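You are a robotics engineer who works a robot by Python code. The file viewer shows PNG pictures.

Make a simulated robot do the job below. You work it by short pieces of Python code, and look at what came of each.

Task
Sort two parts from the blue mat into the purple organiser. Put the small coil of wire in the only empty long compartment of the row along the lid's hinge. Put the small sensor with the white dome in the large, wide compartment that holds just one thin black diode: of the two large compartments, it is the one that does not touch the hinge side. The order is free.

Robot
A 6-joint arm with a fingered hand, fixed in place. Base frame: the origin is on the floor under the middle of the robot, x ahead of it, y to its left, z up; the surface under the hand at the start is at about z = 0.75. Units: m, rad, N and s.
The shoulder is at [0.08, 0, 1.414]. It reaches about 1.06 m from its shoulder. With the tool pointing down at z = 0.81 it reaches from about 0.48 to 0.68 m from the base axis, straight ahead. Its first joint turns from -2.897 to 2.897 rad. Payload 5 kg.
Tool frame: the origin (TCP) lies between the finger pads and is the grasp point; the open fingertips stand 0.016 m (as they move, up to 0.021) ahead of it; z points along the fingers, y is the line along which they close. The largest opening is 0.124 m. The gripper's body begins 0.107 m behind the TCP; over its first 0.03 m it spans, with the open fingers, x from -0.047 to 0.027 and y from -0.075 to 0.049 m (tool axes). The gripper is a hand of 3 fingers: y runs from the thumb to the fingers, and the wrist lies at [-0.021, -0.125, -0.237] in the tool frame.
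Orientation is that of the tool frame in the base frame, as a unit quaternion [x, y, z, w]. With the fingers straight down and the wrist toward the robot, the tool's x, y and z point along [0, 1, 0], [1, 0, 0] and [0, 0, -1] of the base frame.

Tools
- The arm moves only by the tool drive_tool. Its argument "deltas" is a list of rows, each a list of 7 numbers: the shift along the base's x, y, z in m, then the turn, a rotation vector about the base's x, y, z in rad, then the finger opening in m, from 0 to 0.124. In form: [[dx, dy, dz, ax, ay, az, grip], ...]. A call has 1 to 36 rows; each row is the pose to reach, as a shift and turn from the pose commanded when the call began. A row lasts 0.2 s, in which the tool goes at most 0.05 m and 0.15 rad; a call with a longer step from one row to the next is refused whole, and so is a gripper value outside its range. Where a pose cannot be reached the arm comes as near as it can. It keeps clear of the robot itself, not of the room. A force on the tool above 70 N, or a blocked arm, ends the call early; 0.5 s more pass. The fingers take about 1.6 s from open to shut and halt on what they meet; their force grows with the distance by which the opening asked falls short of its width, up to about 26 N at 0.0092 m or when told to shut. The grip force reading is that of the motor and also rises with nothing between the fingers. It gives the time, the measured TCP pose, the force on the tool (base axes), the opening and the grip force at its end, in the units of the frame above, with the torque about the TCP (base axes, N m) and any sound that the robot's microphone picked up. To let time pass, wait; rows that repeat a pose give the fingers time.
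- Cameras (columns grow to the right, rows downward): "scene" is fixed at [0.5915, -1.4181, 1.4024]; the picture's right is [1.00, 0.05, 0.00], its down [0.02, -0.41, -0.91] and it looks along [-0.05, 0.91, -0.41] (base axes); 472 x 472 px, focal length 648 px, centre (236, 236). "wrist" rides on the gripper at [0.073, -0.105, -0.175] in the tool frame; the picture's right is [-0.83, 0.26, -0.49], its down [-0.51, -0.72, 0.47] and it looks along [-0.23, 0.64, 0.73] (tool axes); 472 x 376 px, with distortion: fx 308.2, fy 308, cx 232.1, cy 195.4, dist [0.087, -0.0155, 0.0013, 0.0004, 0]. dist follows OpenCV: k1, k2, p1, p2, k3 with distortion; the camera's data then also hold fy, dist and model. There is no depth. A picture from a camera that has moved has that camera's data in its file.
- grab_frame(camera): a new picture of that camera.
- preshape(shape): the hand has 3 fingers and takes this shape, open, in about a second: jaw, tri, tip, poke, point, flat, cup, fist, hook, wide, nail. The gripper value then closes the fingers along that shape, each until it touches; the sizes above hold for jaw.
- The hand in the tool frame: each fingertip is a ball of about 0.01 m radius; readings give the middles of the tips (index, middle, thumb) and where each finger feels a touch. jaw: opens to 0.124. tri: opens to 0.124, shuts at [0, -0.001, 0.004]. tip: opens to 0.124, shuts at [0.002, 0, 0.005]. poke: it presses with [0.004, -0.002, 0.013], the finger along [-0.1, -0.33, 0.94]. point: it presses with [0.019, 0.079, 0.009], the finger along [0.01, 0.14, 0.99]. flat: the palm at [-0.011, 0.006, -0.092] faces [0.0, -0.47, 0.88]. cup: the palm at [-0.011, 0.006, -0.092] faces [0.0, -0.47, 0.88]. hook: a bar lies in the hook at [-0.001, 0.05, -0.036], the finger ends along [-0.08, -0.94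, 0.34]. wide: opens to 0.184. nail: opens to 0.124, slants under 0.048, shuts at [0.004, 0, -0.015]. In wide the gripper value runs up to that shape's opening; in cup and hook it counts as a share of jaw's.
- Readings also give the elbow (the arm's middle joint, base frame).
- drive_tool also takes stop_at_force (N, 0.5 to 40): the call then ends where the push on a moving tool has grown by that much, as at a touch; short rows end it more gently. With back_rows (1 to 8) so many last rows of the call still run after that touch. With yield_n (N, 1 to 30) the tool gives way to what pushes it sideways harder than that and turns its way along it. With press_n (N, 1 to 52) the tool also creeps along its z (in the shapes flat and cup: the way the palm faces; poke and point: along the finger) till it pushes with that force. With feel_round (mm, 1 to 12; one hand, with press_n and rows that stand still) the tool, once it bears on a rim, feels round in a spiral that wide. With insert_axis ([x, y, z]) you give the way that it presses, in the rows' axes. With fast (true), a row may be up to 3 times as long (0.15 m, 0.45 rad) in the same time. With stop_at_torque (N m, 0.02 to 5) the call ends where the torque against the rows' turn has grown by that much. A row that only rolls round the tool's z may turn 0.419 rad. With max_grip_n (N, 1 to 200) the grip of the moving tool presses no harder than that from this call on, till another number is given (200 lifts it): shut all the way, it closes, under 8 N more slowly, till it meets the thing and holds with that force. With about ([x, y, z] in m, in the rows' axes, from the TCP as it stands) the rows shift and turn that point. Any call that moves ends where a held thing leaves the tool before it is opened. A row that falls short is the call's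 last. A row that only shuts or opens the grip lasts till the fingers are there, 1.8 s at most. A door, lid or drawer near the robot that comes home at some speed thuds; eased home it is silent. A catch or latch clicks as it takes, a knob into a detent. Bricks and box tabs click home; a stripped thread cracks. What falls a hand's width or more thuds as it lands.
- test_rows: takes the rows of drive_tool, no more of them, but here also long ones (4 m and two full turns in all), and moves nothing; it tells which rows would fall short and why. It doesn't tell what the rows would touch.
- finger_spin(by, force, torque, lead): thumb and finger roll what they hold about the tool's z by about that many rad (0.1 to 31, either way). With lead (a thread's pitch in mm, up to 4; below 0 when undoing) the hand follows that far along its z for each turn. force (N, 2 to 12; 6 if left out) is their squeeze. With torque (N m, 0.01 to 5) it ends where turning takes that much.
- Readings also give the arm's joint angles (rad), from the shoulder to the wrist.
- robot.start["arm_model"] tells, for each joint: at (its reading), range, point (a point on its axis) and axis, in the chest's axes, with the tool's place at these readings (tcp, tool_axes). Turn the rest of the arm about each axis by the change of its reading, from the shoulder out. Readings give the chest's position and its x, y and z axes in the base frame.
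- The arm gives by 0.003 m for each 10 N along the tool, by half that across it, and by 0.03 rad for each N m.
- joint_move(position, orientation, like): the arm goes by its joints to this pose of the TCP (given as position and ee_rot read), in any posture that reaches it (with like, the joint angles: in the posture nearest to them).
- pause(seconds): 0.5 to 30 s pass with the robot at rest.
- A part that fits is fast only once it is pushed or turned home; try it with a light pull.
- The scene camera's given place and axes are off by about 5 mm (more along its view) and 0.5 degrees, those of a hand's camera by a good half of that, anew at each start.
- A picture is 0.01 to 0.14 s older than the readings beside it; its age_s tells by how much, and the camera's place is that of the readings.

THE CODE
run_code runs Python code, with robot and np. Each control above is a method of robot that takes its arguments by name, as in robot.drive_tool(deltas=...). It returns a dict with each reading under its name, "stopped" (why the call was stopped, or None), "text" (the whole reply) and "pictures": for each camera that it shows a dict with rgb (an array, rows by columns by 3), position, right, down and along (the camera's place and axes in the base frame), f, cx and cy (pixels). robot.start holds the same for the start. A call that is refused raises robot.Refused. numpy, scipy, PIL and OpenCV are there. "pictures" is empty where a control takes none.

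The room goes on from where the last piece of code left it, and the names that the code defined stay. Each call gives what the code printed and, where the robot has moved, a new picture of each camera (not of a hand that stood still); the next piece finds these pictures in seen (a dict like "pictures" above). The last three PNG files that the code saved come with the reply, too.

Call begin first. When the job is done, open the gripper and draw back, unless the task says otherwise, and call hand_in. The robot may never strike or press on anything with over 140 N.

Request:
begin()

```text
The code runs in /workdir/runs/start0.
time_s: 0.0
position: [0.4393, -0.6016, 1.0158]
ee_rot: [0.708, 0.706, 0.0, 0.001]
ft_force: [-0.2, 0.4, 0.1]
torque: [0.01, -0.06, -0.04]
grip_width: 0.1237
gripper_force: 0.1
shape: jaw
fingertips: [[0.0089, 0.0713, 0.0041], [-0.0165, 0.0714, 0.004], [0.0005, -0.0721, 0.0025]]
joint angles: [1.211, 0.756, 0.0, 1.239, 0.604, -1.705, -1.038]
elbow: [0.1898, -0.2944, 1.1392]
chest position: [-0.0005, -0.0004, 1.4137]
chest axes: [[1.0, -0.0002, 0.0], [0.0002, 1.0, 0.0001], [0.0, -0.0001, 1.0]]
at 0 s; pictures: scene, wrist
```

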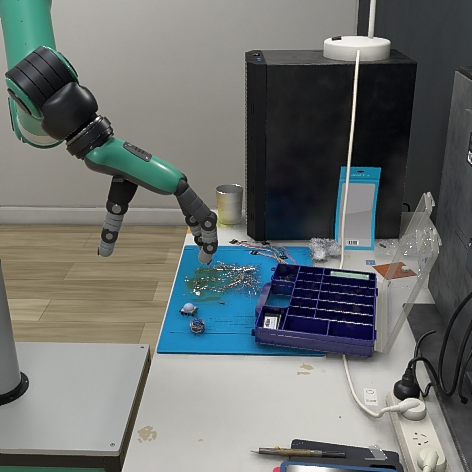

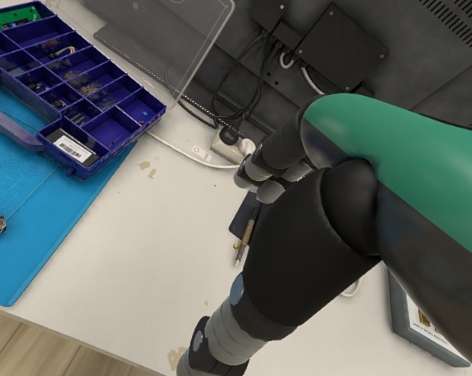

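```python
import cv2, json
from PIL import Image
s=robot.start
for k,v in s.items():
    if k!='pictures': print(k, v)
for k,p in s['pictures'].items():
    print(k,{a:b for a,b in p.items() if a!='rgb'})
def crop(p,x0,y0,x1,y1,sc,name):
    im=Image.fromarray(p['rgb']).crop((x0,y0,x1,y1)).resize((int((x1-x0)*sc),int((y1-y0)*sc)),Image.BICUBIC); im.save(name)
crop(s['pictures']['scene'],150,220,450,380,4,'a.png')
crop(s['pictures']['wrist'],0,0,236,250,4,'b.png')
```

```text
stopped None
text time_s: 0.0
position: [0.4393, -0.6016, 1.0158]
ee_rot: [0.708, 0.706, 0.0, 0.001]
ft_force: [-0.2, 0.4, 0.1]
torque: [0.01, -0.06, -0.04]
grip_width: 0.1237
gripper_force: 0.1
shape: jaw
fingertips: [[0.0089, 0.0713, 0.0041], [-0.0165, 0.0714, 0.004], [0.0005, -0.0721, 0.0025]]
joint angles: [1.211, 0.756, 0.0, 1.239, 0.604, -1.705, -1.038]
elbow: [0.1898, -0.2944, 1.1392]
chest position: [-0.0005, -0.0004, 1.4137]
chest axes: [[1.0, -0.0002, 0.0], [0.0002, 1.0, 0.0001], [0.0, -0.0001, 1.0]]
time_s 0.0
position [0.4393, -0.6016, 1.0158]
ee_rot [0.708, 0.706, 0.0, 0.001]
ft_force [-0.2, 0.4, 0.1]
torque [0.01, -0.06, -0.04]
grip_width 0.1237
gripper_force 0.1
shape jaw
fingertips [[0.0089, 0.0713, 0.0041], [-0.0165, 0.0714, 0.004], [0.0005, -0.0721, 0.0025]]
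joint angles [1.211, 0.756, 0.0, 1.239, 0.604, -1.705, -1.038]
elbow [0.1898, -0.2944, 1.1392]
chest position [-0.0005, -0.0004, 1.4137]
chest axes [[1.0, -0.0002, 0.0], [0.0002, 1.0, 0.0001], [0.0, -0.0001, 1.0]]
arm_model {'at': [1.21126, 0.75538, 0.0, 1.23849, 0.60458, -1.70588, -1.03777], 'range': [[-2.86234, 2.86234], [-1.15192, 2.16421], [0.0, 0.0], [0.03491, 2.56563], [-2.86234, 2.86234], [-2.00713, 0.95993], [-3.00197, 3.00197]], 'point': [[0.08, 0.0001, 0.1069], [0.08, 0.0001, 0.0002], [0.11, -0.0798, -0.0904], [0.1903, -0.2932, -0.2747], [0.2338, -0.409, -0.2625], [0.314, -0.6225, -0.1597], [0.3562, -0.6226, -0.2156]], 'axis': [[0.0, -0.0001, -1.0], [-0.9361, -0.3519, 0.0], [0.0, 0.0, 0.0], [-0.9361, -0.3519, 0.0], [0.3208, -0.8535, 0.4107], [-0.688, -0.508, -0.5183], [0.6018, -0.0003, -0.7986]], 'slides': [False, False, False, False, False, False, False], 'tcp': [0.4389, -0.6013, -0.3972], 'tool_axes': [[0.0004, 1.0, -0.0001], [1.0, -0.0004, 0.0], [0.0, -0.0001, -1.0]]}
scene {'position': array([ 0.5915, -1.4181,  1.4024]), 'right': array([0.9987, 0.0519, 0.    ]), 'down': array([ 0.0211, -0.4066, -0.9134]), 'along': array([-0.0474,  0.9121, -0.4071]), 'f': 648.4, 'cx': 236.0, 'cy': 236.0, 'age_s': 0.087}
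wrist {'position': array([ 0.3337, -0.5282,  1.1918]), 'right': array([ 0.2602, -0.8312,  0.4913]), 'down': array([-0.7225, -0.5052, -0.4719]), 'along': array([ 0.6404, -0.2322, -0.7321]), 'f': 308.2, 'cx': 232.1, 'cy': 195.4, 'fy': 308.0, 'dist': array([ 0.087 , -0.0155,  0.0013,  0.0004,  0.    ]), 'model': 'radial', 'age_s': 0.093}
at 0 s; pictures: a.png, b.png
```

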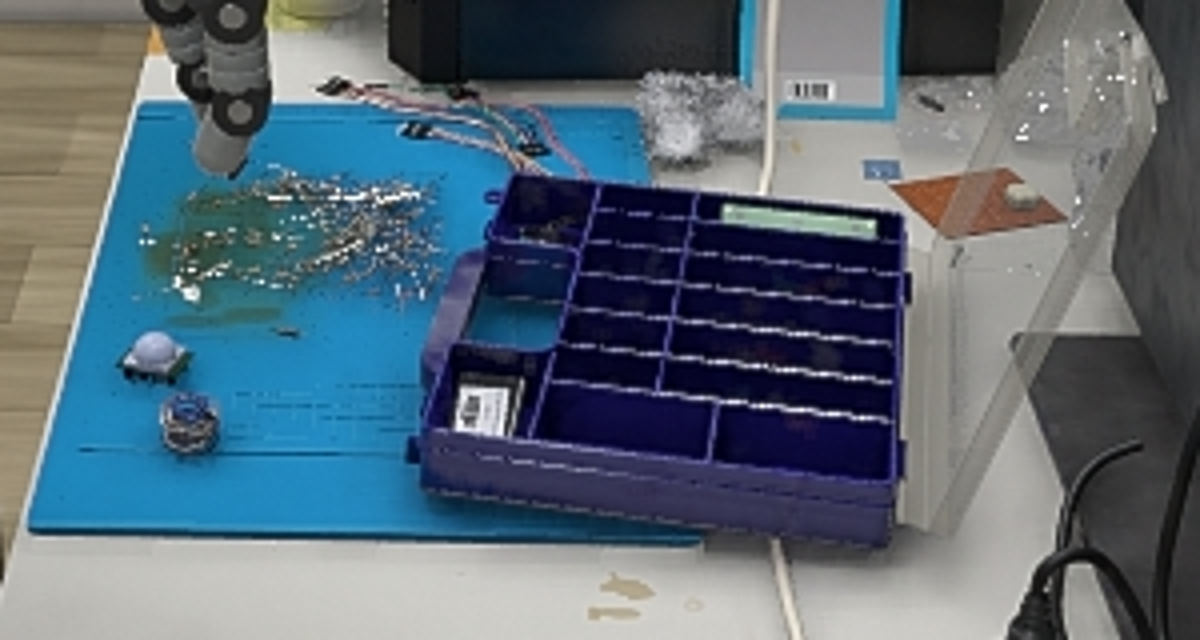

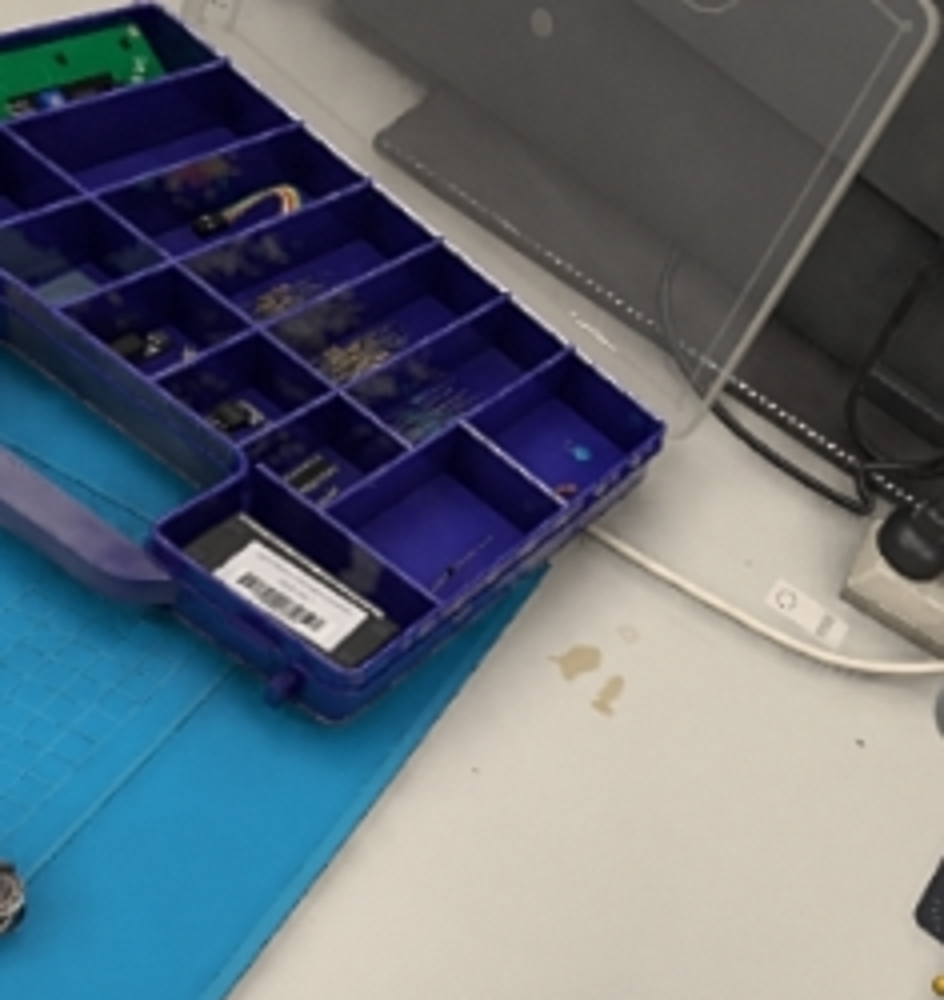

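```python
from scipy.spatial.transform import Rotation as Rot
def ray(p,u,v):
    if 'dist' in p:
        K=np.array([[p['f'],0,p['cx']],[0,p['fy'],p['cy']],[0,0,1.]])
        x,y=cv2.undistortPoints(np.array([[[u,v]]],float),K,np.array(p['dist'],float))[0,0]
    else:
        x,y=(u-p['cx'])/p['f'],(v-p['cy'])/p['f']
    d=np.array(p['along'])+x*np.array(p['right'])+y*np.array(p['down'])
    return np.array(p['position']),d/np.linalg.norm(d)
def atz(p,u,v,z):
    o,d=ray(p,u,v); return o+d*(z-o[2])/d[2]
def proj(p,X):
    X=np.atleast_2d(np.array(X,float))-p['position']
    c=np.stack([X@p['right'],X@p['down'],X@p['along']],1)
    if 'dist' in p:
        K=np.array([[p['f'],0,p['cx']],[0,p['fy'],p['cy']],[0,0,1.]])
        return cv2.projectPoints(c,np.zeros(3),np.zeros(3),K,np.array(p['dist'],float))[0][:,0]
    return np.stack([p['cx']+p['f']*c[:,0]/c[:,2],p['cy']+p['f']*c[:,1]/c[:,2]],1)
def tri(obs):
    A=np.zeros((3,3));b=np.zeros(3)
    for p,u,v in obs:
        o,d=ray(p,u,v);M=np.eye(3)-np.outer(d,d);A+=M;b+=M@o
    X=np.linalg.solve(A,b)
    return X,[ (proj(p,X)[0]-[u,v]).round(1) for p,u,v in obs]
S0=s['pictures']['scene'];W0=s['pictures']['wrist']
np.set_printoptions(precision=4,suppress=True,linewidth=150)
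for n,(u,v,z) in dict(sensor=(188.5,311,.76),coil=(197.5,327,.76),mat1=(157,352,.75),mat2=(185,245,.75),mat3=(325,355,.75)).items(): print(n,atz(S0,u,v,z))
print(tri([(S0,150+893/4,220+482/4),(W0,664/4,428/4)]))
print(tri([(S0,150+715/4,220+403/4),(W0,463/4,423/4)]))
print(tri([(S0,150+904/4,220+215/4),(W0,160/4,5/4)]))
print(tri([(S0,150+620/4,220+587/4),(W0,578/4,662/4)]))
print(tri([(S0,150+425/4,220+430/4),(W0,345/4,680/4)]))
```

```text
sensor [ 0.4435 -0.3391  0.76  ]
coil [ 0.467  -0.3957  0.76  ]
mat1 [ 0.4025 -0.4655  0.75  ]
mat2 [ 0.3962 -0.0157  0.75  ]
mat3 [ 0.6977 -0.4594  0.75  ]
(array([ 0.7756, -0.4794,  0.7972]), [array([ 0.6, -0.8]), array([-0.2,  1. ])])
(array([ 0.7071, -0.419 ,  0.7989]), [array([ 1.4, -1.7]), array([-0.3,  2.6])])
(array([ 0.8162, -0.2327,  0.7994]), [array([ 0.9, -1.5]), array([0. , 2.5])])
(array([ 0.6635, -0.5029,  0.7582]), [array([ 1.8, -1.6]), array([-0.4,  2.4])])
(array([ 0.5787, -0.4457,  0.796 ]), [array([ 1.3, -1. ]), array([-0.4,  2.1])])
at 0 s; pictures: none, as the robot has not moved
```

```python
last=s
def pose(r=None):
    r=r or last
    return np.array(r['position']),Rot.from_quat(r['ee_rot'])
R0=Rot.from_matrix(np.array([[0,1,0],[1,0,0],[0,0,-1.]]).T)
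cmd=[np.array(s['position']),Rot.from_quat(s['ee_rot'])]
grip=0.124
def mkrows(P,R,g,step=0.04,astep=0.12,start=None,n=None):
    p0,r0=start or cmd
    d=np.array(P)-p0; rv=(R*r0.inv()).as_rotvec()
    n=n or max(1,int(np.ceil(max(np.linalg.norm(d)/step,np.linalg.norm(rv)/astep))))
    return [list(map(float,np.r_[d*(i+1)/n,rv*(i+1)/n,g])) for i in range(n)]
def brief(r):
    print({k:r.get(k) for k in ['time_s','position','ee_rot','ft_force','grip_width','gripper_force','stopped']})
def go(P=None,R=None,g=None,step=0.04,astep=0.12,hold=0,quiet=False,**kw):
    global last,grip,cmd
    P=cmd[0] if P is None else np.array(P,float); R=cmd[1] if R is None else R
    if g is not None: grip=g
    rows=mkrows(P,R,grip,step,astep); rows+= [rows[-1]]*hold
    r=robot.drive_tool(deltas=rows,**kw); last=r
    p,q=pose(r)
    if r['stopped'] or np.linalg.norm(p-P)>0.004 or (q*R.inv()).magnitude()>0.03 or 'press_n' in kw:
        cmd=[p,q]; print('RESYNC',r['text'])
    else:
        cmd=[P,R]
        if not quiet: brief(r)
    return r
def test(P,R):
    r=robot.test_rows(deltas=mkrows(P,R,grip,n=1)); return r['text']
print(test([0.44,-0.33,1.0],R0))
for P in [[0.444,-0.34,0.765],[0.467,-0.396,0.765],[0.66,-0.44,0.79],[0.76,-0.28,0.79]]:
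    print(P,test(P,R0))
r=go([0.44,-0.33,1.0],R0)
V=[S0,W0,r['pictures']['wrist']]
print(r['text'])
```

```text
every row is in reach
fingertips at the last pose, as now bent (base frame): [[0.511, -0.321, 0.996], [0.512, -0.346, 0.995], [0.368, -0.33, 0.999]]
[0.444, -0.34, 0.765] every row is in reach
fingertips at the last pose, as now bent (base frame): [[0.515, -0.331, 0.761], [0.516, -0.356, 0.76], [0.372, -0.34, 0.764]]
[0.467, -0.396, 0.765] every row is in reach
fingertips at the last pose, as now bent (base frame): [[0.538, -0.387, 0.761], [0.539, -0.412, 0.76], [0.395, -0.396, 0.764]]
[0.66, -0.44, 0.79] every row is in reach
fingertips at the last pose, as now bent (base frame): [[0.731, -0.431, 0.786], [0.732, -0.456, 0.785], [0.588, -0.44, 0.789]]
[0.76, -0.28, 0.79] every row is in reach
fingertips at the last pose, as now bent (base frame): [[0.831, -0.271, 0.786], [0.832, -0.296, 0.785], [0.688, -0.28, 0.789]]
{'time_s': 1.9, 'position': [0.4398, -0.3281, 0.9969], 'ee_rot': [0.708, 0.706, -0.001, 0.002], 'ft_force': [0.7, 0.1, -0.8], 'grip_width': 0.1237, 'gripper_force': 0.1, 'stopped': None}
Traceback (most recent call last):
  File "code3", line 35, in <module>
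    V=[S0,W0,r['pictures']['wrist']]
             ~~~~~~~~~~~~~^^^^^^^^^
KeyError: 'wrist'
at 2 s; pictures: scene, wrist
```

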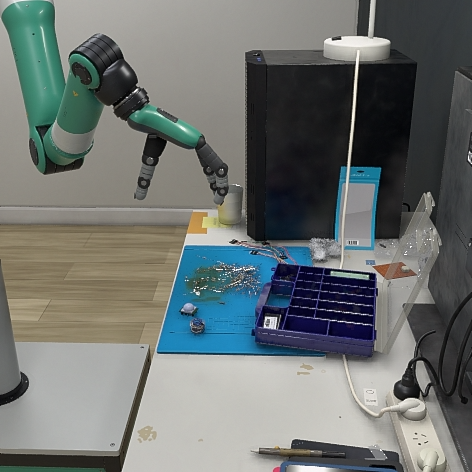

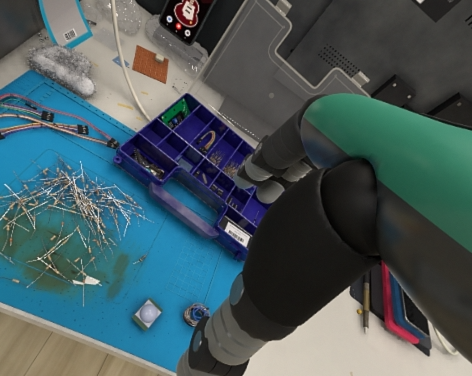

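```python
def snap(cam='wrist'):
    r=robot.grab_frame(camera=cam); return r['pictures'][cam]
W1=snap()
print({a:b for a,b in W1.items() if a!='rgb'})
r=go([0.42,-0.42,0.87],R0,hold=2)
W2=snap()
print(r['text'])
crop(W2,60,130,260,330,5,'a.png')
crop(W1,100,270,230,350,8,'b.png')
```

```text
{'position': array([ 0.3345, -0.2528,  1.1723]), 'right': array([ 0.2613, -0.8284,  0.4954]), 'down': array([-0.7224, -0.5082, -0.469 ]), 'along': array([ 0.6403, -0.2353, -0.7312]), 'f': 308.2, 'cx': 232.1, 'cy': 195.4, 'fy': 308.0, 'dist': array([ 0.087 , -0.0155,  0.0013,  0.0004,  0.    ]), 'model': 'radial', 'age_s': 0.084}
{'time_s': 3.4, 'position': [0.4185, -0.42, 0.8684], 'ee_rot': [0.707, 0.707, 0.0, 0.0], 'ft_force': [0.6, -0.7, 0.8], 'grip_width': 0.1237, 'gripper_force': 0.1, 'stopped': None}
time_s: 3.4
position: [0.4185, -0.42, 0.8684]
ee_rot: [0.707, 0.707, 0.0, 0.0]
ft_force: [0.6, -0.7, 0.8]
mean force: [-0.2, -0.62, -0.33]
torque: [0.0, -0.01, -0.01]
grip_width: 0.1237
gripper_force: 0.1
shape: jaw
fingertips: [[0.0089, 0.0713, 0.0041], [-0.0165, 0.0714, 0.004], [0.0005, -0.0721, 0.0025]]
joint angles: [1.122, 0.223, 0.0, 1.695, 0.574, -1.599, -1.009]
elbow: [0.1349, -0.1176, 1.0173]
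joints allow a turn about the tool's z of: [2.443, -0.873]
chest position: [-0.0005, -0.0004, 1.4137]
chest axes: [[1.0, -0.0002, 0.0], [0.0002, 1.0, 0.0], [0.0, 0.0, 1.0]]
at 3 s; pictures: scene, wrist, a.png, b.png
```

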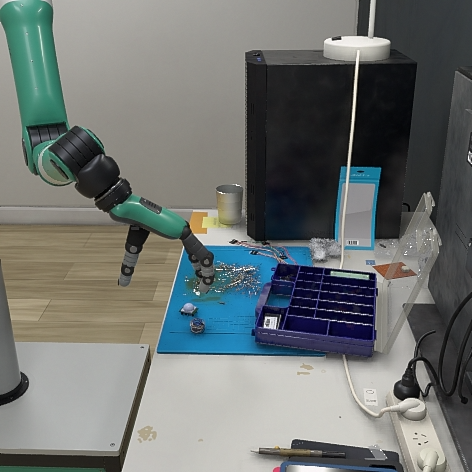

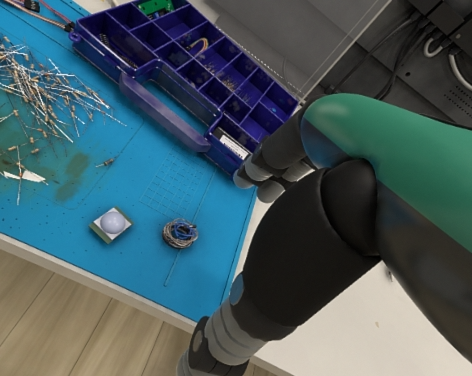

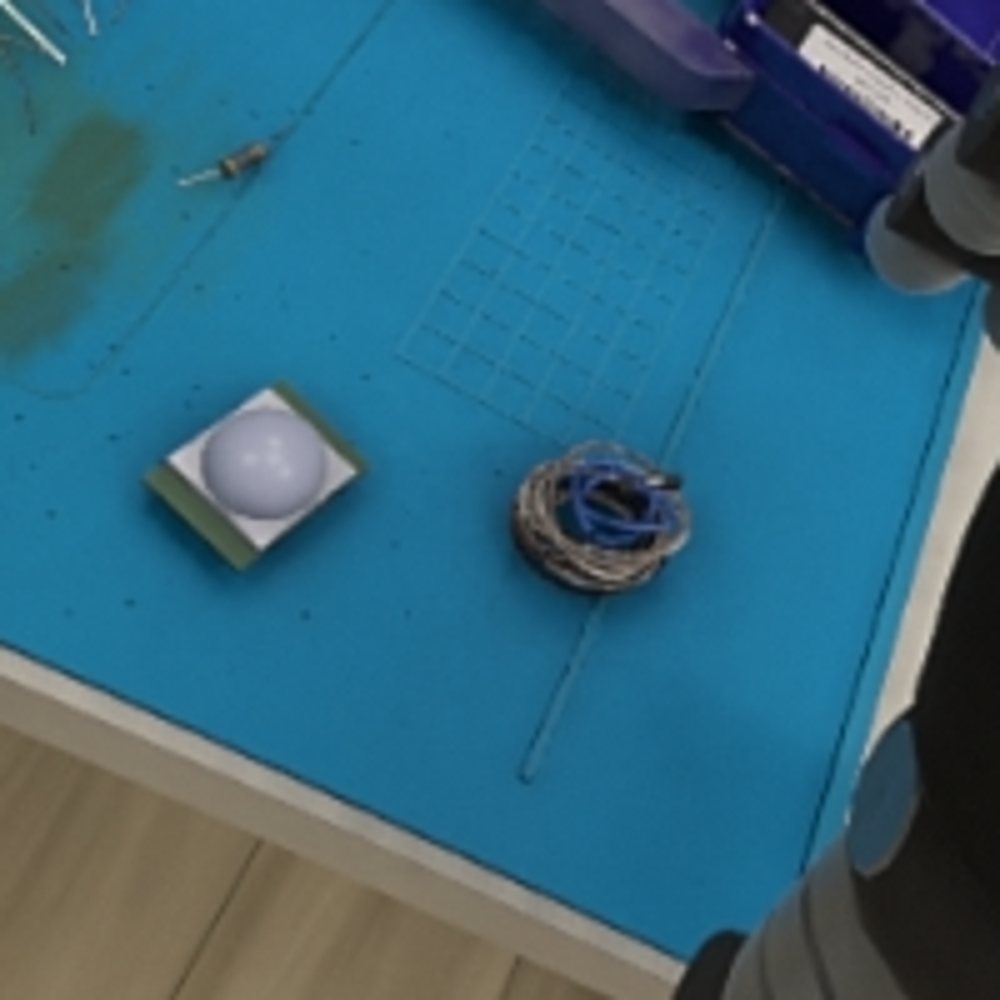

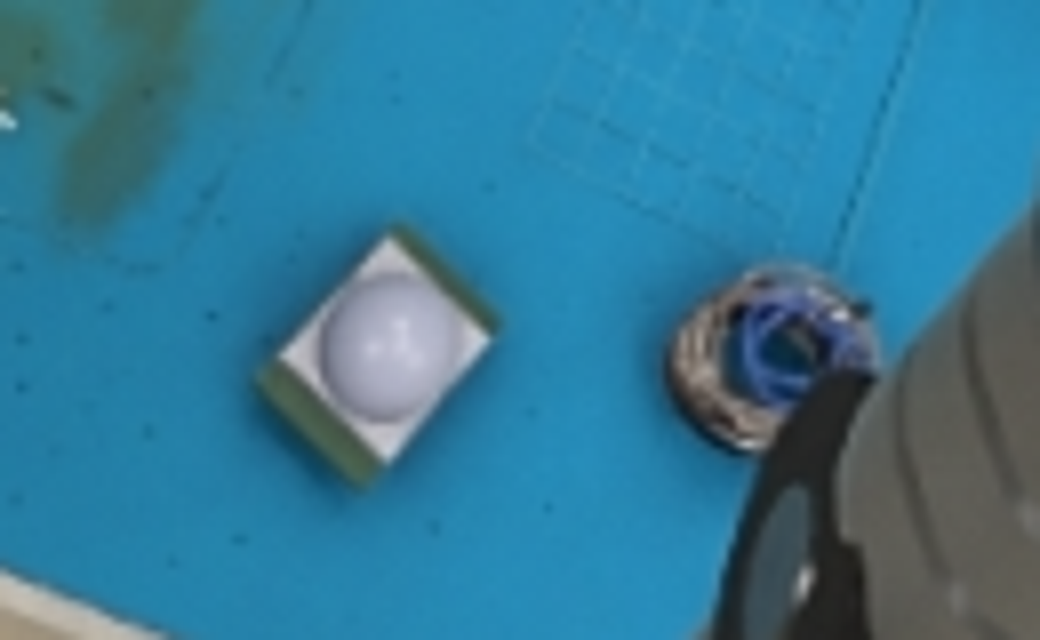

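```python
S2=snap('scene')
crop(S2,170,290,220,345,16,'c.png')
r=go([0.45,-0.42,0.95],R0)
print(test([0.66,-0.42,0.95],R0))
r=go([0.66,-0.42,0.95],R0,hold=2)
W3=snap()
crop(W3,0,80,280,376,4,'a.png')
print(r['text'])
```

```text
{'time_s': 4.4, 'position': [0.4488, -0.4208, 0.9481], 'ee_rot': [0.707, 0.707, -0.001, 0.0], 'ft_force': [0.8, 0.1, 0.1], 'grip_width': 0.1237, 'gripper_force': 0.1, 'stopped': None}
every row is in reach
fingertips at the last pose, as now bent (base frame): [[0.731, -0.411, 0.946], [0.732, -0.436, 0.945], [0.588, -0.42, 0.949]]
{'time_s': 6.2, 'position': [0.6611, -0.4185, 0.951], 'ee_rot': [0.707, 0.707, 0.0, -0.001], 'ft_force': [-0.7, 0.1, 0.2], 'grip_width': 0.1238, 'gripper_force': 0.1, 'stopped': None}
time_s: 6.2
position: [0.6611, -0.4185, 0.951]
ee_rot: [0.707, 0.707, 0.0, -0.001]
ft_force: [-0.7, 0.1, 0.2]
mean force: [1.21, 0.07, 0.21]
torque: [-0.01, 0.0, 0.01]
grip_width: 0.1238
gripper_force: 0.1
shape: jaw
fingertips: [[0.0089, 0.0713, 0.0041], [-0.0165, 0.0714, 0.004], [0.0005, -0.0721, 0.0025]]
joint angles: [0.766, 0.623, 0.0, 1.299, 0.433, -1.44, -0.716]
elbow: [0.2762, -0.19, 1.1018]
joints allow a turn about the tool's z of: [2.443, -0.873]
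chest position: [-0.0004, -0.0004, 1.4137]
chest axes: [[1.0, -0.0002, -0.0001], [0.0002, 1.0, 0.0001], [0.0001, -0.0001, 1.0]]
at 6 s; pictures: scene, wrist, c.png, a.png
```

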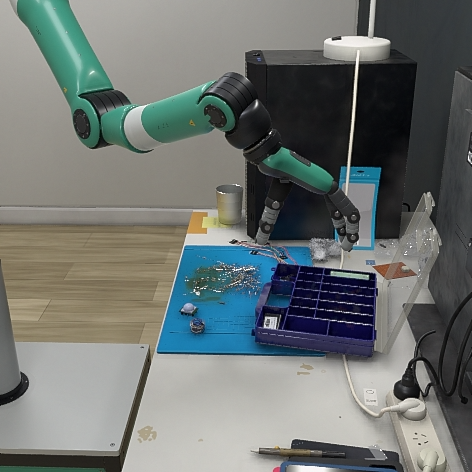

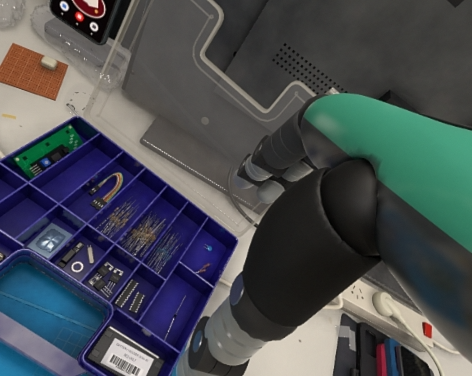

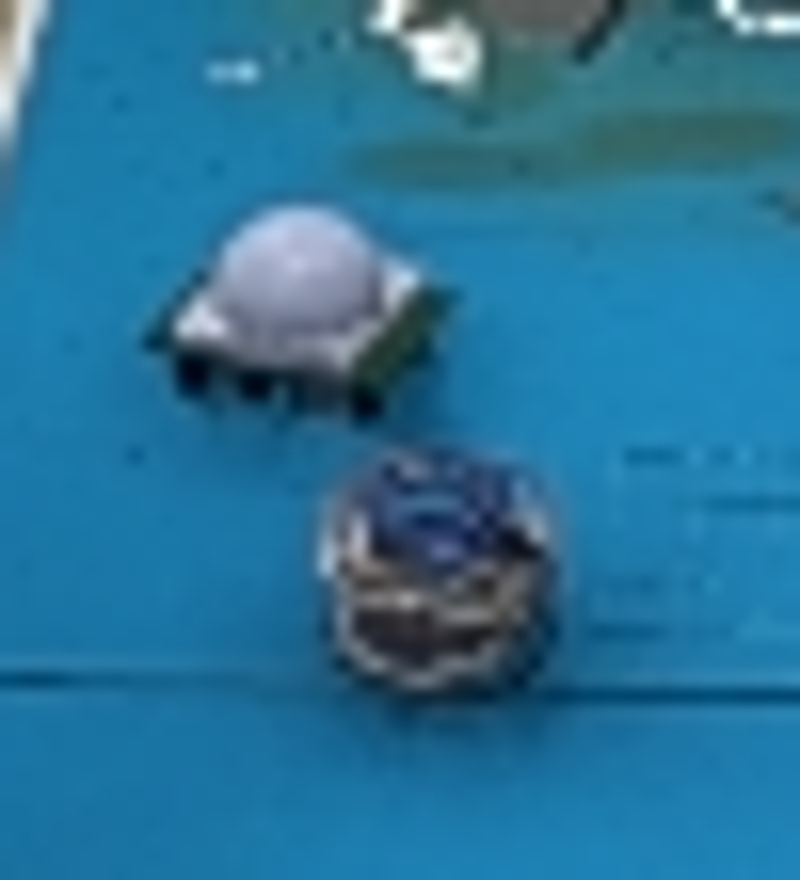

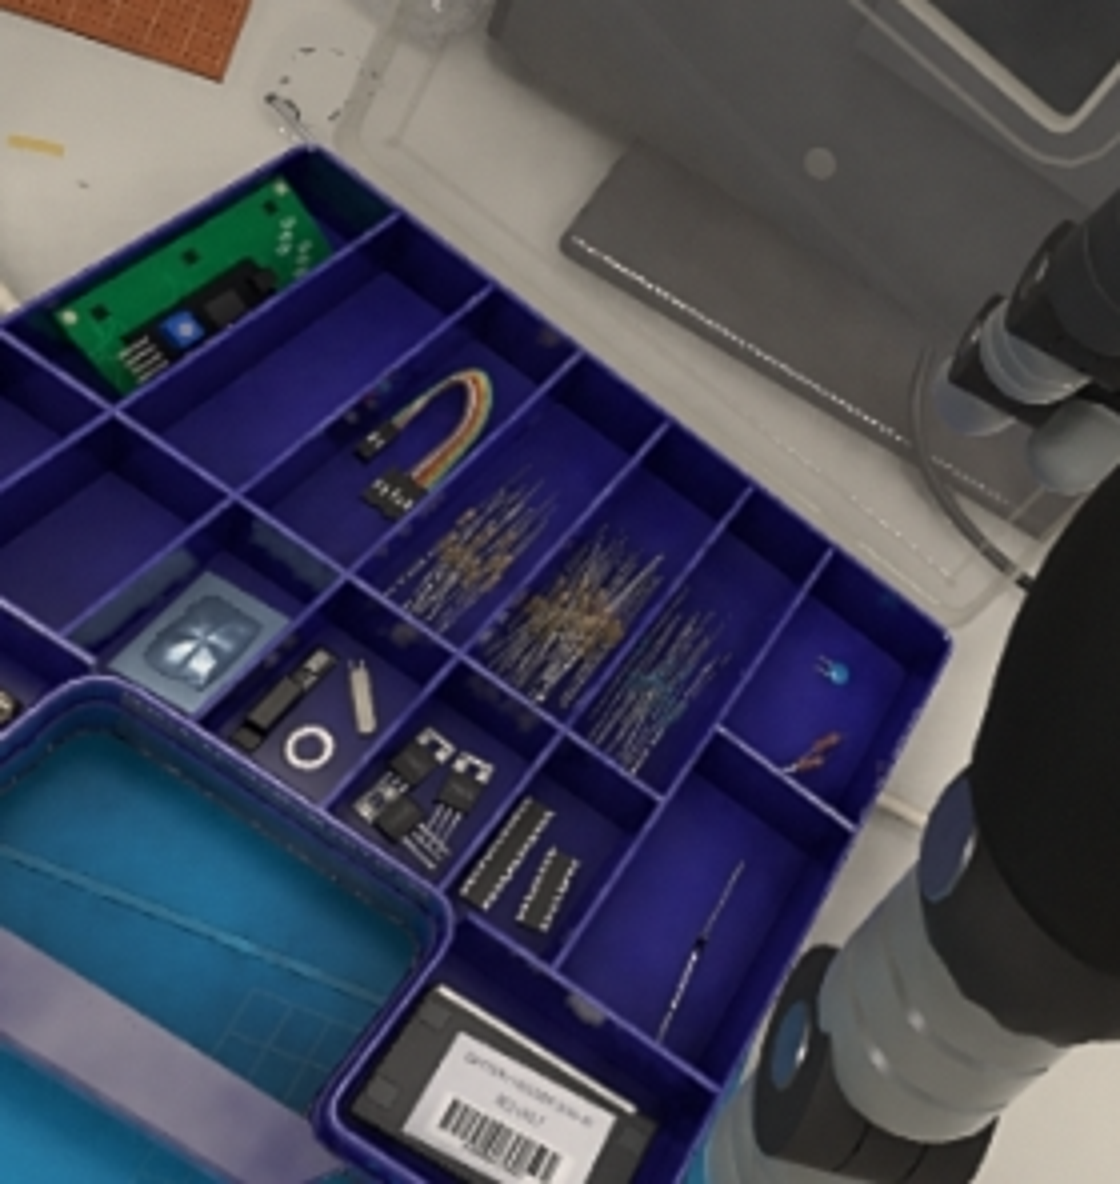

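```python
r=go([0.69,-0.345,0.93],R0,hold=3)
W4=snap()
crop(W4,0,120,256,376,4,'a.png')
r=go([0.58,-0.49,0.90],R0,hold=3)
W5=snap()
crop(W5,0,60,280,340,4,'b.png')
```

```text
{'time_s': 7.4, 'position': [0.689, -0.3441, 0.9301], 'ee_rot': [0.707, 0.707, 0.0, 0.0], 'ft_force': [0.7, 0.8, 0.6], 'grip_width': 0.1238, 'gripper_force': 0.0, 'stopped': None}
{'time_s': 9.1, 'position': [0.5798, -0.4874, 0.9003], 'ee_rot': [0.707, 0.707, 0.0, 0.0], 'ft_force': [1.1, -0.3, -0.3], 'grip_width': 0.1238, 'gripper_force': 0.0, 'stopped': None}
at 9 s; pictures: scene, wrist, a.png, b.png
```

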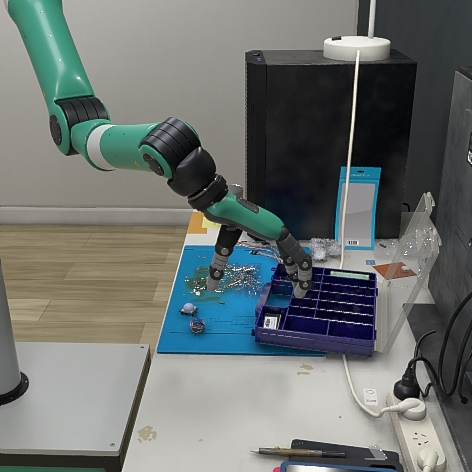

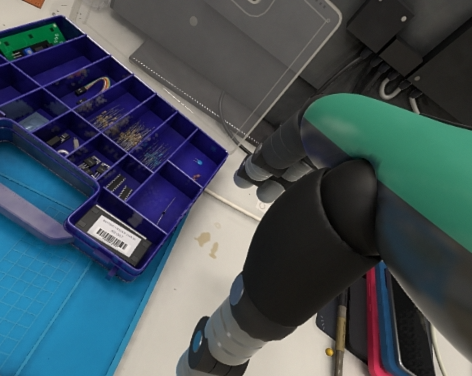

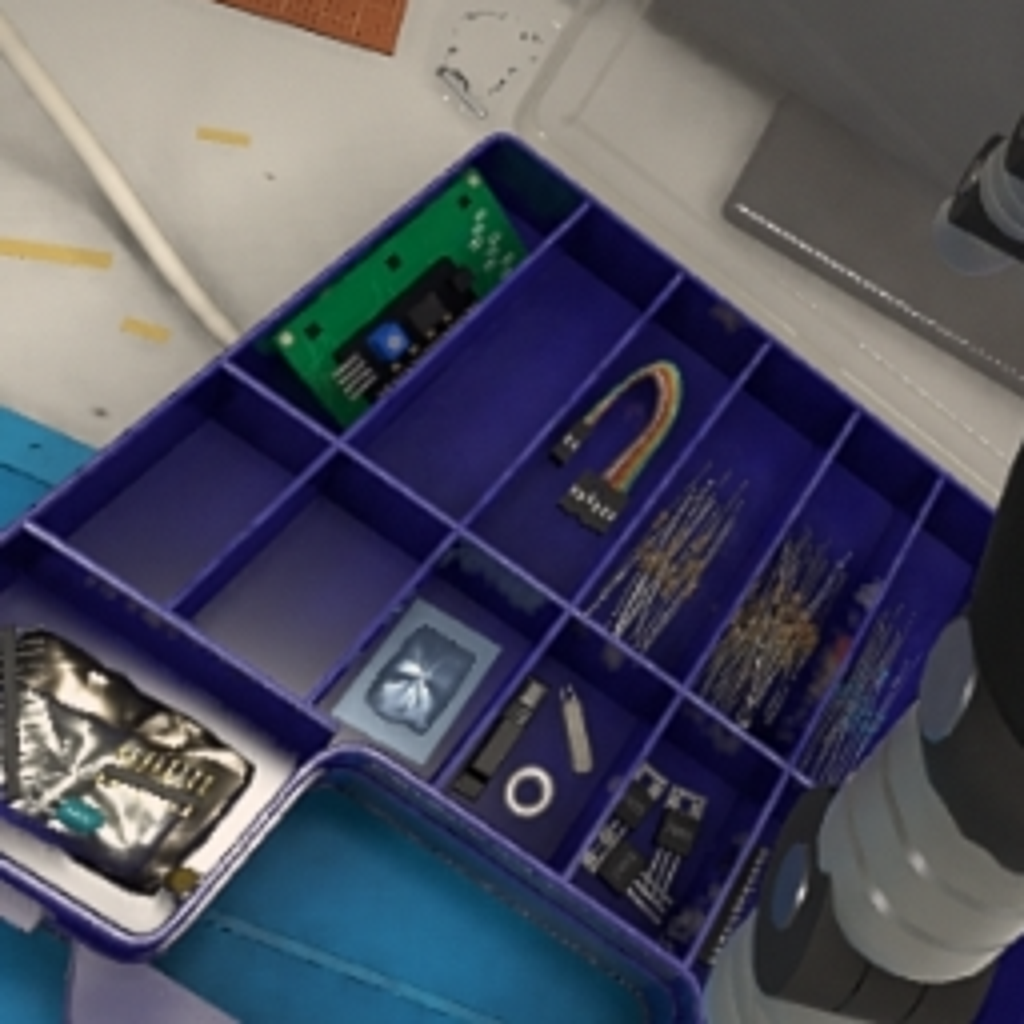

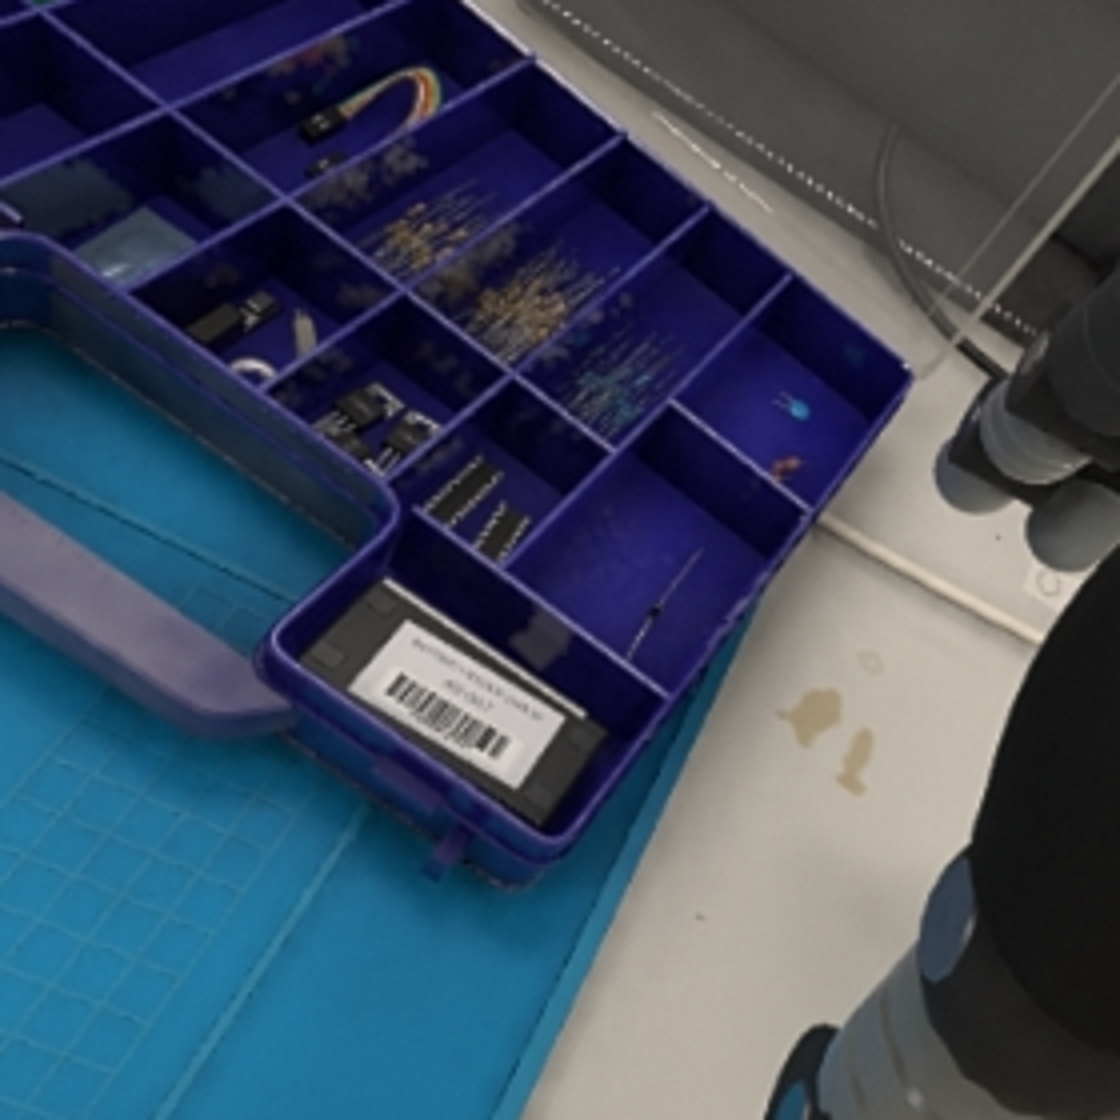

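```python
def c2(x0,y0,sc): return lambda X,Y:(x0+X/sc-0.5,y0+Y/sc-0.5)
f3=c2(0,80,4);f4=c2(0,120,4);f5=c2(0,60,4);f0=c2(0,0,4);fs=c2(150,220,4);f2=c2(60,130,5);f1=c2(100,270,8);fs2=c2(170,290,16)
obs={}
def add(W,f,d):
    for k,v in d.items(): obs.setdefault(k,[]).append((W,*f(*v)))
add(W3,f3,dict(A1=(403,213),A2=(492,283),A3=(582,352),A4=(668,422),A5=(750,488),A6=(831,550),B1=(113,408),B2=(236,494),B3=(349,574),B4=(459,655),B5=(563,728),B6=(660,797),C1=(719,730),C2=(853,828),C3=(553,968),C4=(718,1090),diode=(700,945),led=(838,675),ring=(309,747),pot=(182,329),brd=(221,82)))
add(W4,f4,dict(A1=(589,203),A2=(681,273),A3=(769,342),A4=(857,410),A5=(941,477),B1=(338,442),B2=(459,528),B3=(571,607),B4=(681,688),B5=(785,766),ring=(528,792),pot=(389,341),brd=(393,54)))
add(W5,f5,dict(B2=(168,108),B3=(288,199),B4=(404,290),B5=(513,373),B6=(614,451),C1=(673,402),C2=(808,509),C3=(503,570),C4=(668,696),A3=(533,57),A4=(623,134),A5=(708,206),A6=(790,275),diode=(655,610),led=(798,409),stain=(870,661),dot=(700,917)))
add(W0,f0,dict(A1=(226,61),A2=(301,123),A3=(371,183),A4=(441,239),A5=(508,294),A6=(572,348),B1=(3,125),B2=(87,196),B3=(175,262),B4=(260,326),B5=(337,389),B6=(411,446),C1=(463,423),C2=(563,504),C4=(437,604),diode=(450,572),led=(581,453),stain=(628,633),dot=(476,770)))
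add(W2,f2,dict(s1=(270,389),s2=(359,472),s3=(260,551),s4=(166,460),p1=(281,381),p2=(369,467),p3=(241,572),p4=(144,479),dome=(265,464),coil=(602,512),g=(397,355),m1=(130,603),m2=(305,615)))
add(W1,f1,dict(s1=(391,233),s2=(491,341),s3=(386,465),s4=(277,356),p1=(402,221),p2=(503,329),p3=(364,492),p4=(254,379),dome=(390,347),coil=(773,355),g=(527,143),m1=(240,540),m2=(433,527)))
for k,o in obs.items():
    if len(o)>1:
        X,e=tri(o); print(k,X,np.abs(e).max())
```

```text
A1 [ 0.8172 -0.2584  0.7986] 1.1
A2 [ 0.813  -0.2914  0.7969] 0.2
A3 [ 0.8077 -0.3248  0.7959] 0.7
A4 [ 0.8016 -0.3591  0.796 ] 0.7
A5 [ 0.7957 -0.3928  0.7957] 0.7
A6 [ 0.7899 -0.4263  0.7954] 0.8
B1 [ 0.7173 -0.2405  0.7982] 0.3
B2 [ 0.711  -0.2742  0.7973] 1.4
B3 [ 0.7059 -0.3077  0.7968] 1.0
B4 [ 0.7    -0.342   0.7968] 0.9
B5 [ 0.6947 -0.3754  0.796 ] 0.8
B6 [ 0.6886 -0.408   0.7969] 0.9
C1 [ 0.7139 -0.4153  0.7972] 0.5
C2 [ 0.7062 -0.4638  0.7966] 0.8
C3 [ 0.6408 -0.4018  0.7935] 0.6
C4 [ 0.6299 -0.4514  0.7968] 1.2
diode [ 0.6678 -0.4413  0.7683] 0.7
led [ 0.765  -0.4516  0.7686] 0.6
ring [ 0.6728 -0.3232  0.766 ] 0.1
pot [ 0.7548 -0.2341  0.7834] 0.2
brd [ 0.8621 -0.1793  0.7548] 0.3
stain [ 0.6994 -0.5105  0.7544] 0.1
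dot [ 0.6    -0.4912  0.7553] 0.3
s1 [ 0.4686 -0.3259  0.7607] 0.2
s2 [ 0.46   -0.3479  0.7633] 0.3
s3 [ 0.4378 -0.3405  0.7621] 0.1
s4 [ 0.4453 -0.3181  0.7619] 0.2
p1 [ 0.471  -0.3267  0.761 ] 0.1
p2 [ 0.4626 -0.3491  0.7621] 0.2
p3 [ 0.4339 -0.3397  0.7594] 0.1
p4 [ 0.4417 -0.3168  0.759 ] 0.1
dome [ 0.4523 -0.3329  0.7643] 0.0
coil [ 0.4768 -0.3936  0.7646] 0.5
g [ 0.4946 -0.3424  0.7515] 0.1
m1 [ 0.4228 -0.3266  0.7531] 0.0
m2 [ 0.4351 -0.3535  0.7521] 0.0
at 9 s; pictures: none, as the robot has not moved
```

```python
r=go([0.50,-0.60,0.95],R0,hold=1)
r=robot.preshape(shape='tip'); print(r['text'])
r=go(g=0.03,hold=2); print(r['text'])
Wt=snap();St=snap('scene')
u,v=proj(St,cmd[0])[0]
crop(St,int(u)-110,int(v)-140,int(u)+70,int(v)+30,6,'a.png')
crop(Wt,130,120,370,360,4,'b.png')
```

```text
{'time_s': 10.4, 'position': [0.4983, -0.5988, 0.9512], 'ee_rot': [0.707, 0.707, 0.002, 0.0], 'ft_force': [0.2, -0.2, -0.1], 'grip_width': 0.1238, 'gripper_force': 0.0, 'stopped': None}
time_s: 11.3
position: [0.4983, -0.5989, 0.951]
ee_rot: [0.707, 0.707, 0.0, 0.0]
ft_force: [0.7, 0.0, -0.6]
torque: [-0.01, 0.02, -0.02]
grip_width: 0.1166
gripper_force: 0.1
shape: tip
fingertips: [[-0.0001, 0.0709, 0.0032], [-0.0125, -0.004, -0.0514], [0.0005, -0.0721, 0.0025]]
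joint angles: [1.129, 0.775, 0.0, 1.023, 0.576, -1.499, -1.082]
elbow: [0.2154, -0.2896, 1.1425]
chest position: [-0.0005, -0.0004, 1.4137]
chest axes: [[1.0, -0.0002, 0.0], [0.0002, 1.0, 0.0001], [0.0, -0.0001, 1.0]]
{'time_s': 13.8, 'position': [0.4983, -0.5989, 0.9509], 'ee_rot': [0.707, 0.707, 0.0, 0.0], 'ft_force': [-0.8, 0.0, 0.9], 'grip_width': 0.0307, 'gripper_force': 0.1, 'stopped': None}
time_s: 13.8
position: [0.4983, -0.5989, 0.9509]
ee_rot: [0.707, 0.707, 0.0, 0.0]
ft_force: [-0.8, 0.0, 0.9]
mean force: [0.0, -0.11, 0.12]
torque: [0.02, -0.02, 0.04]
grip_width: 0.0307
gripper_force: 0.1
shape: tip
fingertips: [[0.0016, 0.0252, 0.0051], [-0.0137, -0.004, -0.0564], [0.0008, -0.0264, 0.003]]
joint angles: [1.127, 0.775, 0.0, 1.023, 0.576, -1.499, -1.082]
elbow: [0.2154, -0.2896, 1.1425]
joints allow a turn about the tool's z of: [2.793, -0.524]
chest position: [-0.0005, -0.0004, 1.4137]
chest axes: [[1.0, -0.0002, 0.0], [0.0002, 1.0, 0.0001], [0.0, -0.0001, 1.0]]
at 14 s; pictures: scene, wrist, a.png, b.png
```

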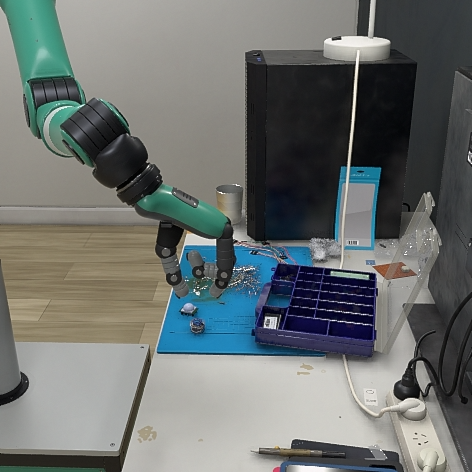

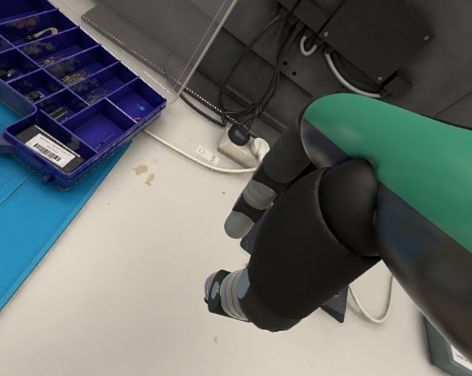

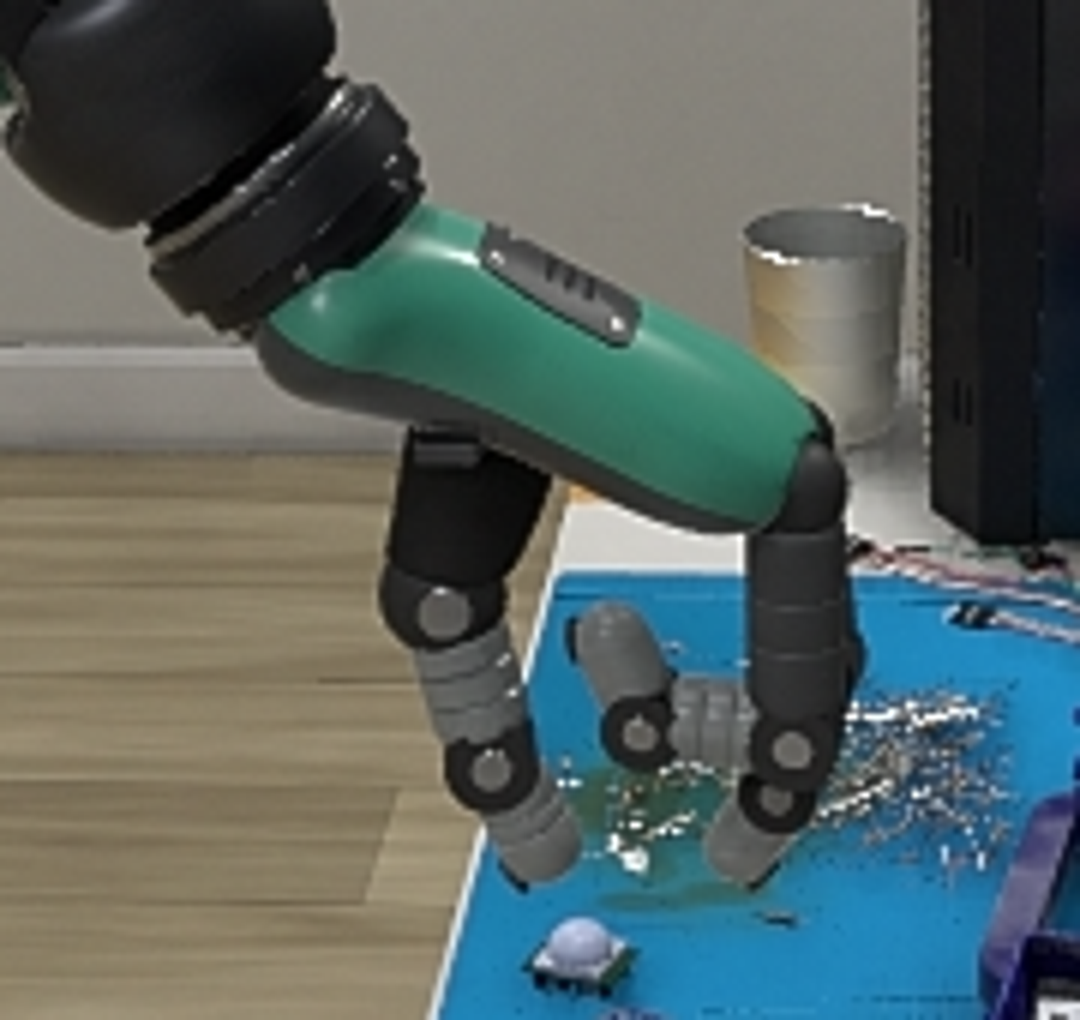

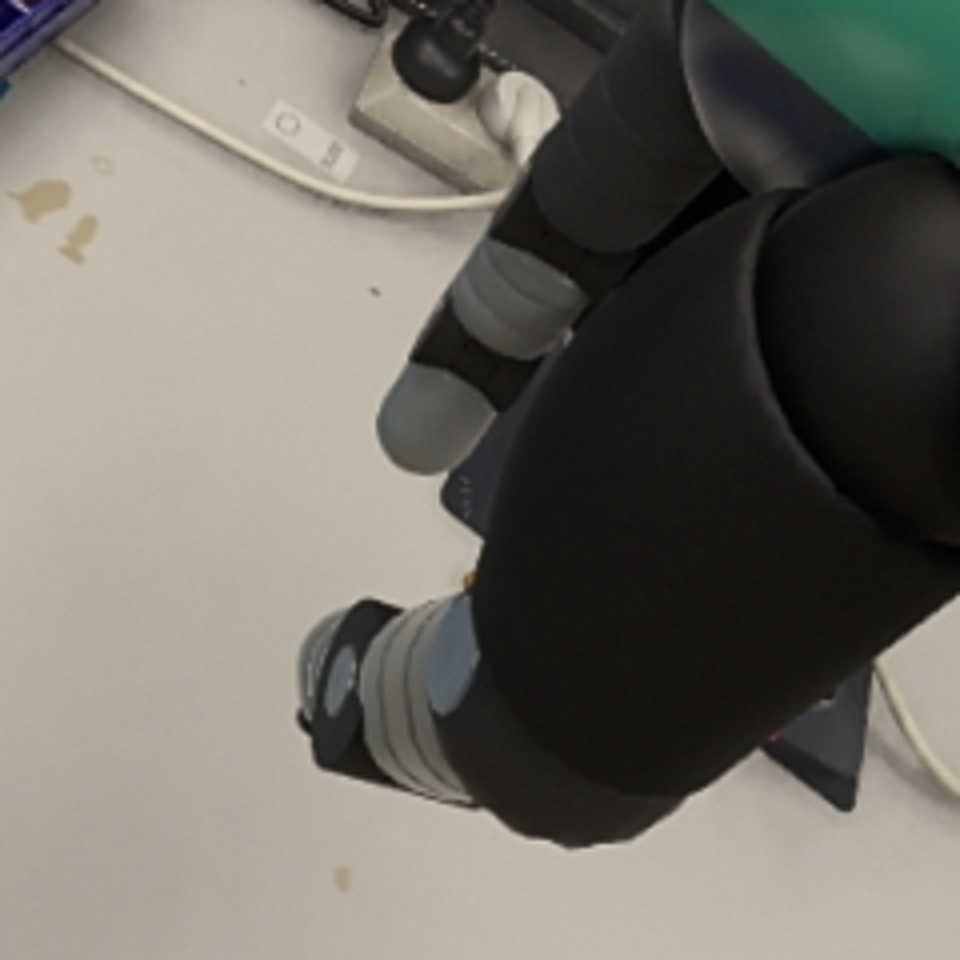

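```python
def Ry(deg): return Rot.from_euler('z',deg,degrees=True)*R0
C=np.array([0.465,-0.363,0.762])
def viewpose(deg,off=(0.045,-0.005,0.075),C=C):
    R=Ry(deg); return C-R.apply(off),R
for d in [40,0,-50,-100,-110]:
    P,R=viewpose(d); print(d,P,test(P,R)[:200])
r=go([0.47,-0.42,0.93],R0,g=0.11)
P,R=viewpose(0); r=go(P,R,hold=3); Wa=snap()
P,R=viewpose(35); r=go(P,R,hold=3); Wb=snap(); print(r['text'])
def cropat(p,X,h,sc,name=None):
    u,v=proj(p,X)[0]; x0,y0=int(round(u))-h,int(round(v))-h
    im=Image.fromarray(p['rgb']).crop((x0,y0,x0+2*h,y0+2*h)).resize((2*h*sc,2*h*sc),Image.BICUBIC)
    if name: im.save(name)
    print(name,'origin',x0,y0,'scale',sc)
    return im
cropat(Wa,C,85,6,'a.png');cropat(Wb,C,85,6,'b.png')
```

```text
40 [ 0.4978 -0.3943  0.837 ] every row is in reach
fingertips at the last pose, as now bent (base frame): [[0.515, -0.376, 0.832], [0.503, -0.407, 0.894], [0.477, -0.411, 0.834]]
0 [ 0.47  -0.408  0.837] every row is in reach
fingertips at the last pose, as now bent (base frame): [[0.495, -0.406, 0.832], [0.466, -0.421, 0.894], [0.444, -0.408, 0.834]]
-50 [ 0.4337 -0.3958  0.837 ] every row is in reach
fingertips at the last pose, as now bent (base frame): [[0.451, -0.413, 0.832], [0.421, -0.401, 0.894], [0.417, -0.376, 0.834]]
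-100 [ 0.4198 -0.3601  0.837 ] every row is in reach
fingertips at the last pose, as now bent (base frame): [[0.417, -0.385, 0.832], [0.407, -0.354, 0.894], [0.424, -0.334, 0.834]]
-110 [ 0.421  -0.3523  0.837 ] every row is in reach
fingertips at the last pose, as now bent (base frame): [[0.414, -0.376, 0.832], [0.41, -0.344, 0.894], [0.429, -0.328, 0.834]]
{'time_s': 15.3, 'position': [0.4702, -0.4186, 0.929], 'ee_rot': [0.708, 0.706, -0.001, 0.003], 'ft_force': [-0.1, 0.7, -0.9], 'grip_width': 0.1109, 'gripper_force': 0.0, 'stopped': None}
{'time_s': 16.6, 'position': [0.4678, -0.4075, 0.8383], 'ee_rot': [0.707, 0.707, 0.0, 0.0], 'ft_force': [0.0, -0.5, 0.0], 'grip_width': 0.1109, 'gripper_force': 0.0, 'stopped': None}
{'time_s': 18.5, 'position': [0.4951, -0.397, 0.8373], 'ee_rot': [0.461, 0.888, 0.002, -0.001], 'ft_force': [-0.1, 0.5, 1.3], 'grip_width': 0.1109, 'gripper_force': 0.0, 'stopped': None}
time_s: 18.5
position: [0.4951, -0.397, 0.8373]
ee_rot: [0.461, 0.888, 0.002, -0.001]
ft_force: [-0.1, 0.5, 1.3]
mean force: [-0.18, 0.2, -0.15]
torque: [-0.01, -0.04, -0.04]
grip_width: 0.1109
gripper_force: 0.0
shape: tip
fingertips: [[0.0001, 0.0649, 0.0045], [-0.0132, -0.0045, -0.0561], [-0.0005, -0.0656, 0.0048]]
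joint angles: [0.983, 0.45, 0.0, 1.274, 0.654, -1.714, -1.496]
elbow: [0.2, -0.1796, 1.0585]
joints allow a turn about the tool's z of: [3.316, -1.571]
chest position: [-0.0005, -0.0004, 1.4137]
chest axes: [[1.0, -0.0002, 0.0], [0.0002, 1.0, 0.0], [0.0, 0.0, 1.0]]
a.png origin 58 182 scale 6
b.png origin 57 184 scale 6
at 19 s; pictures: scene, wrist, a.png, b.png
```

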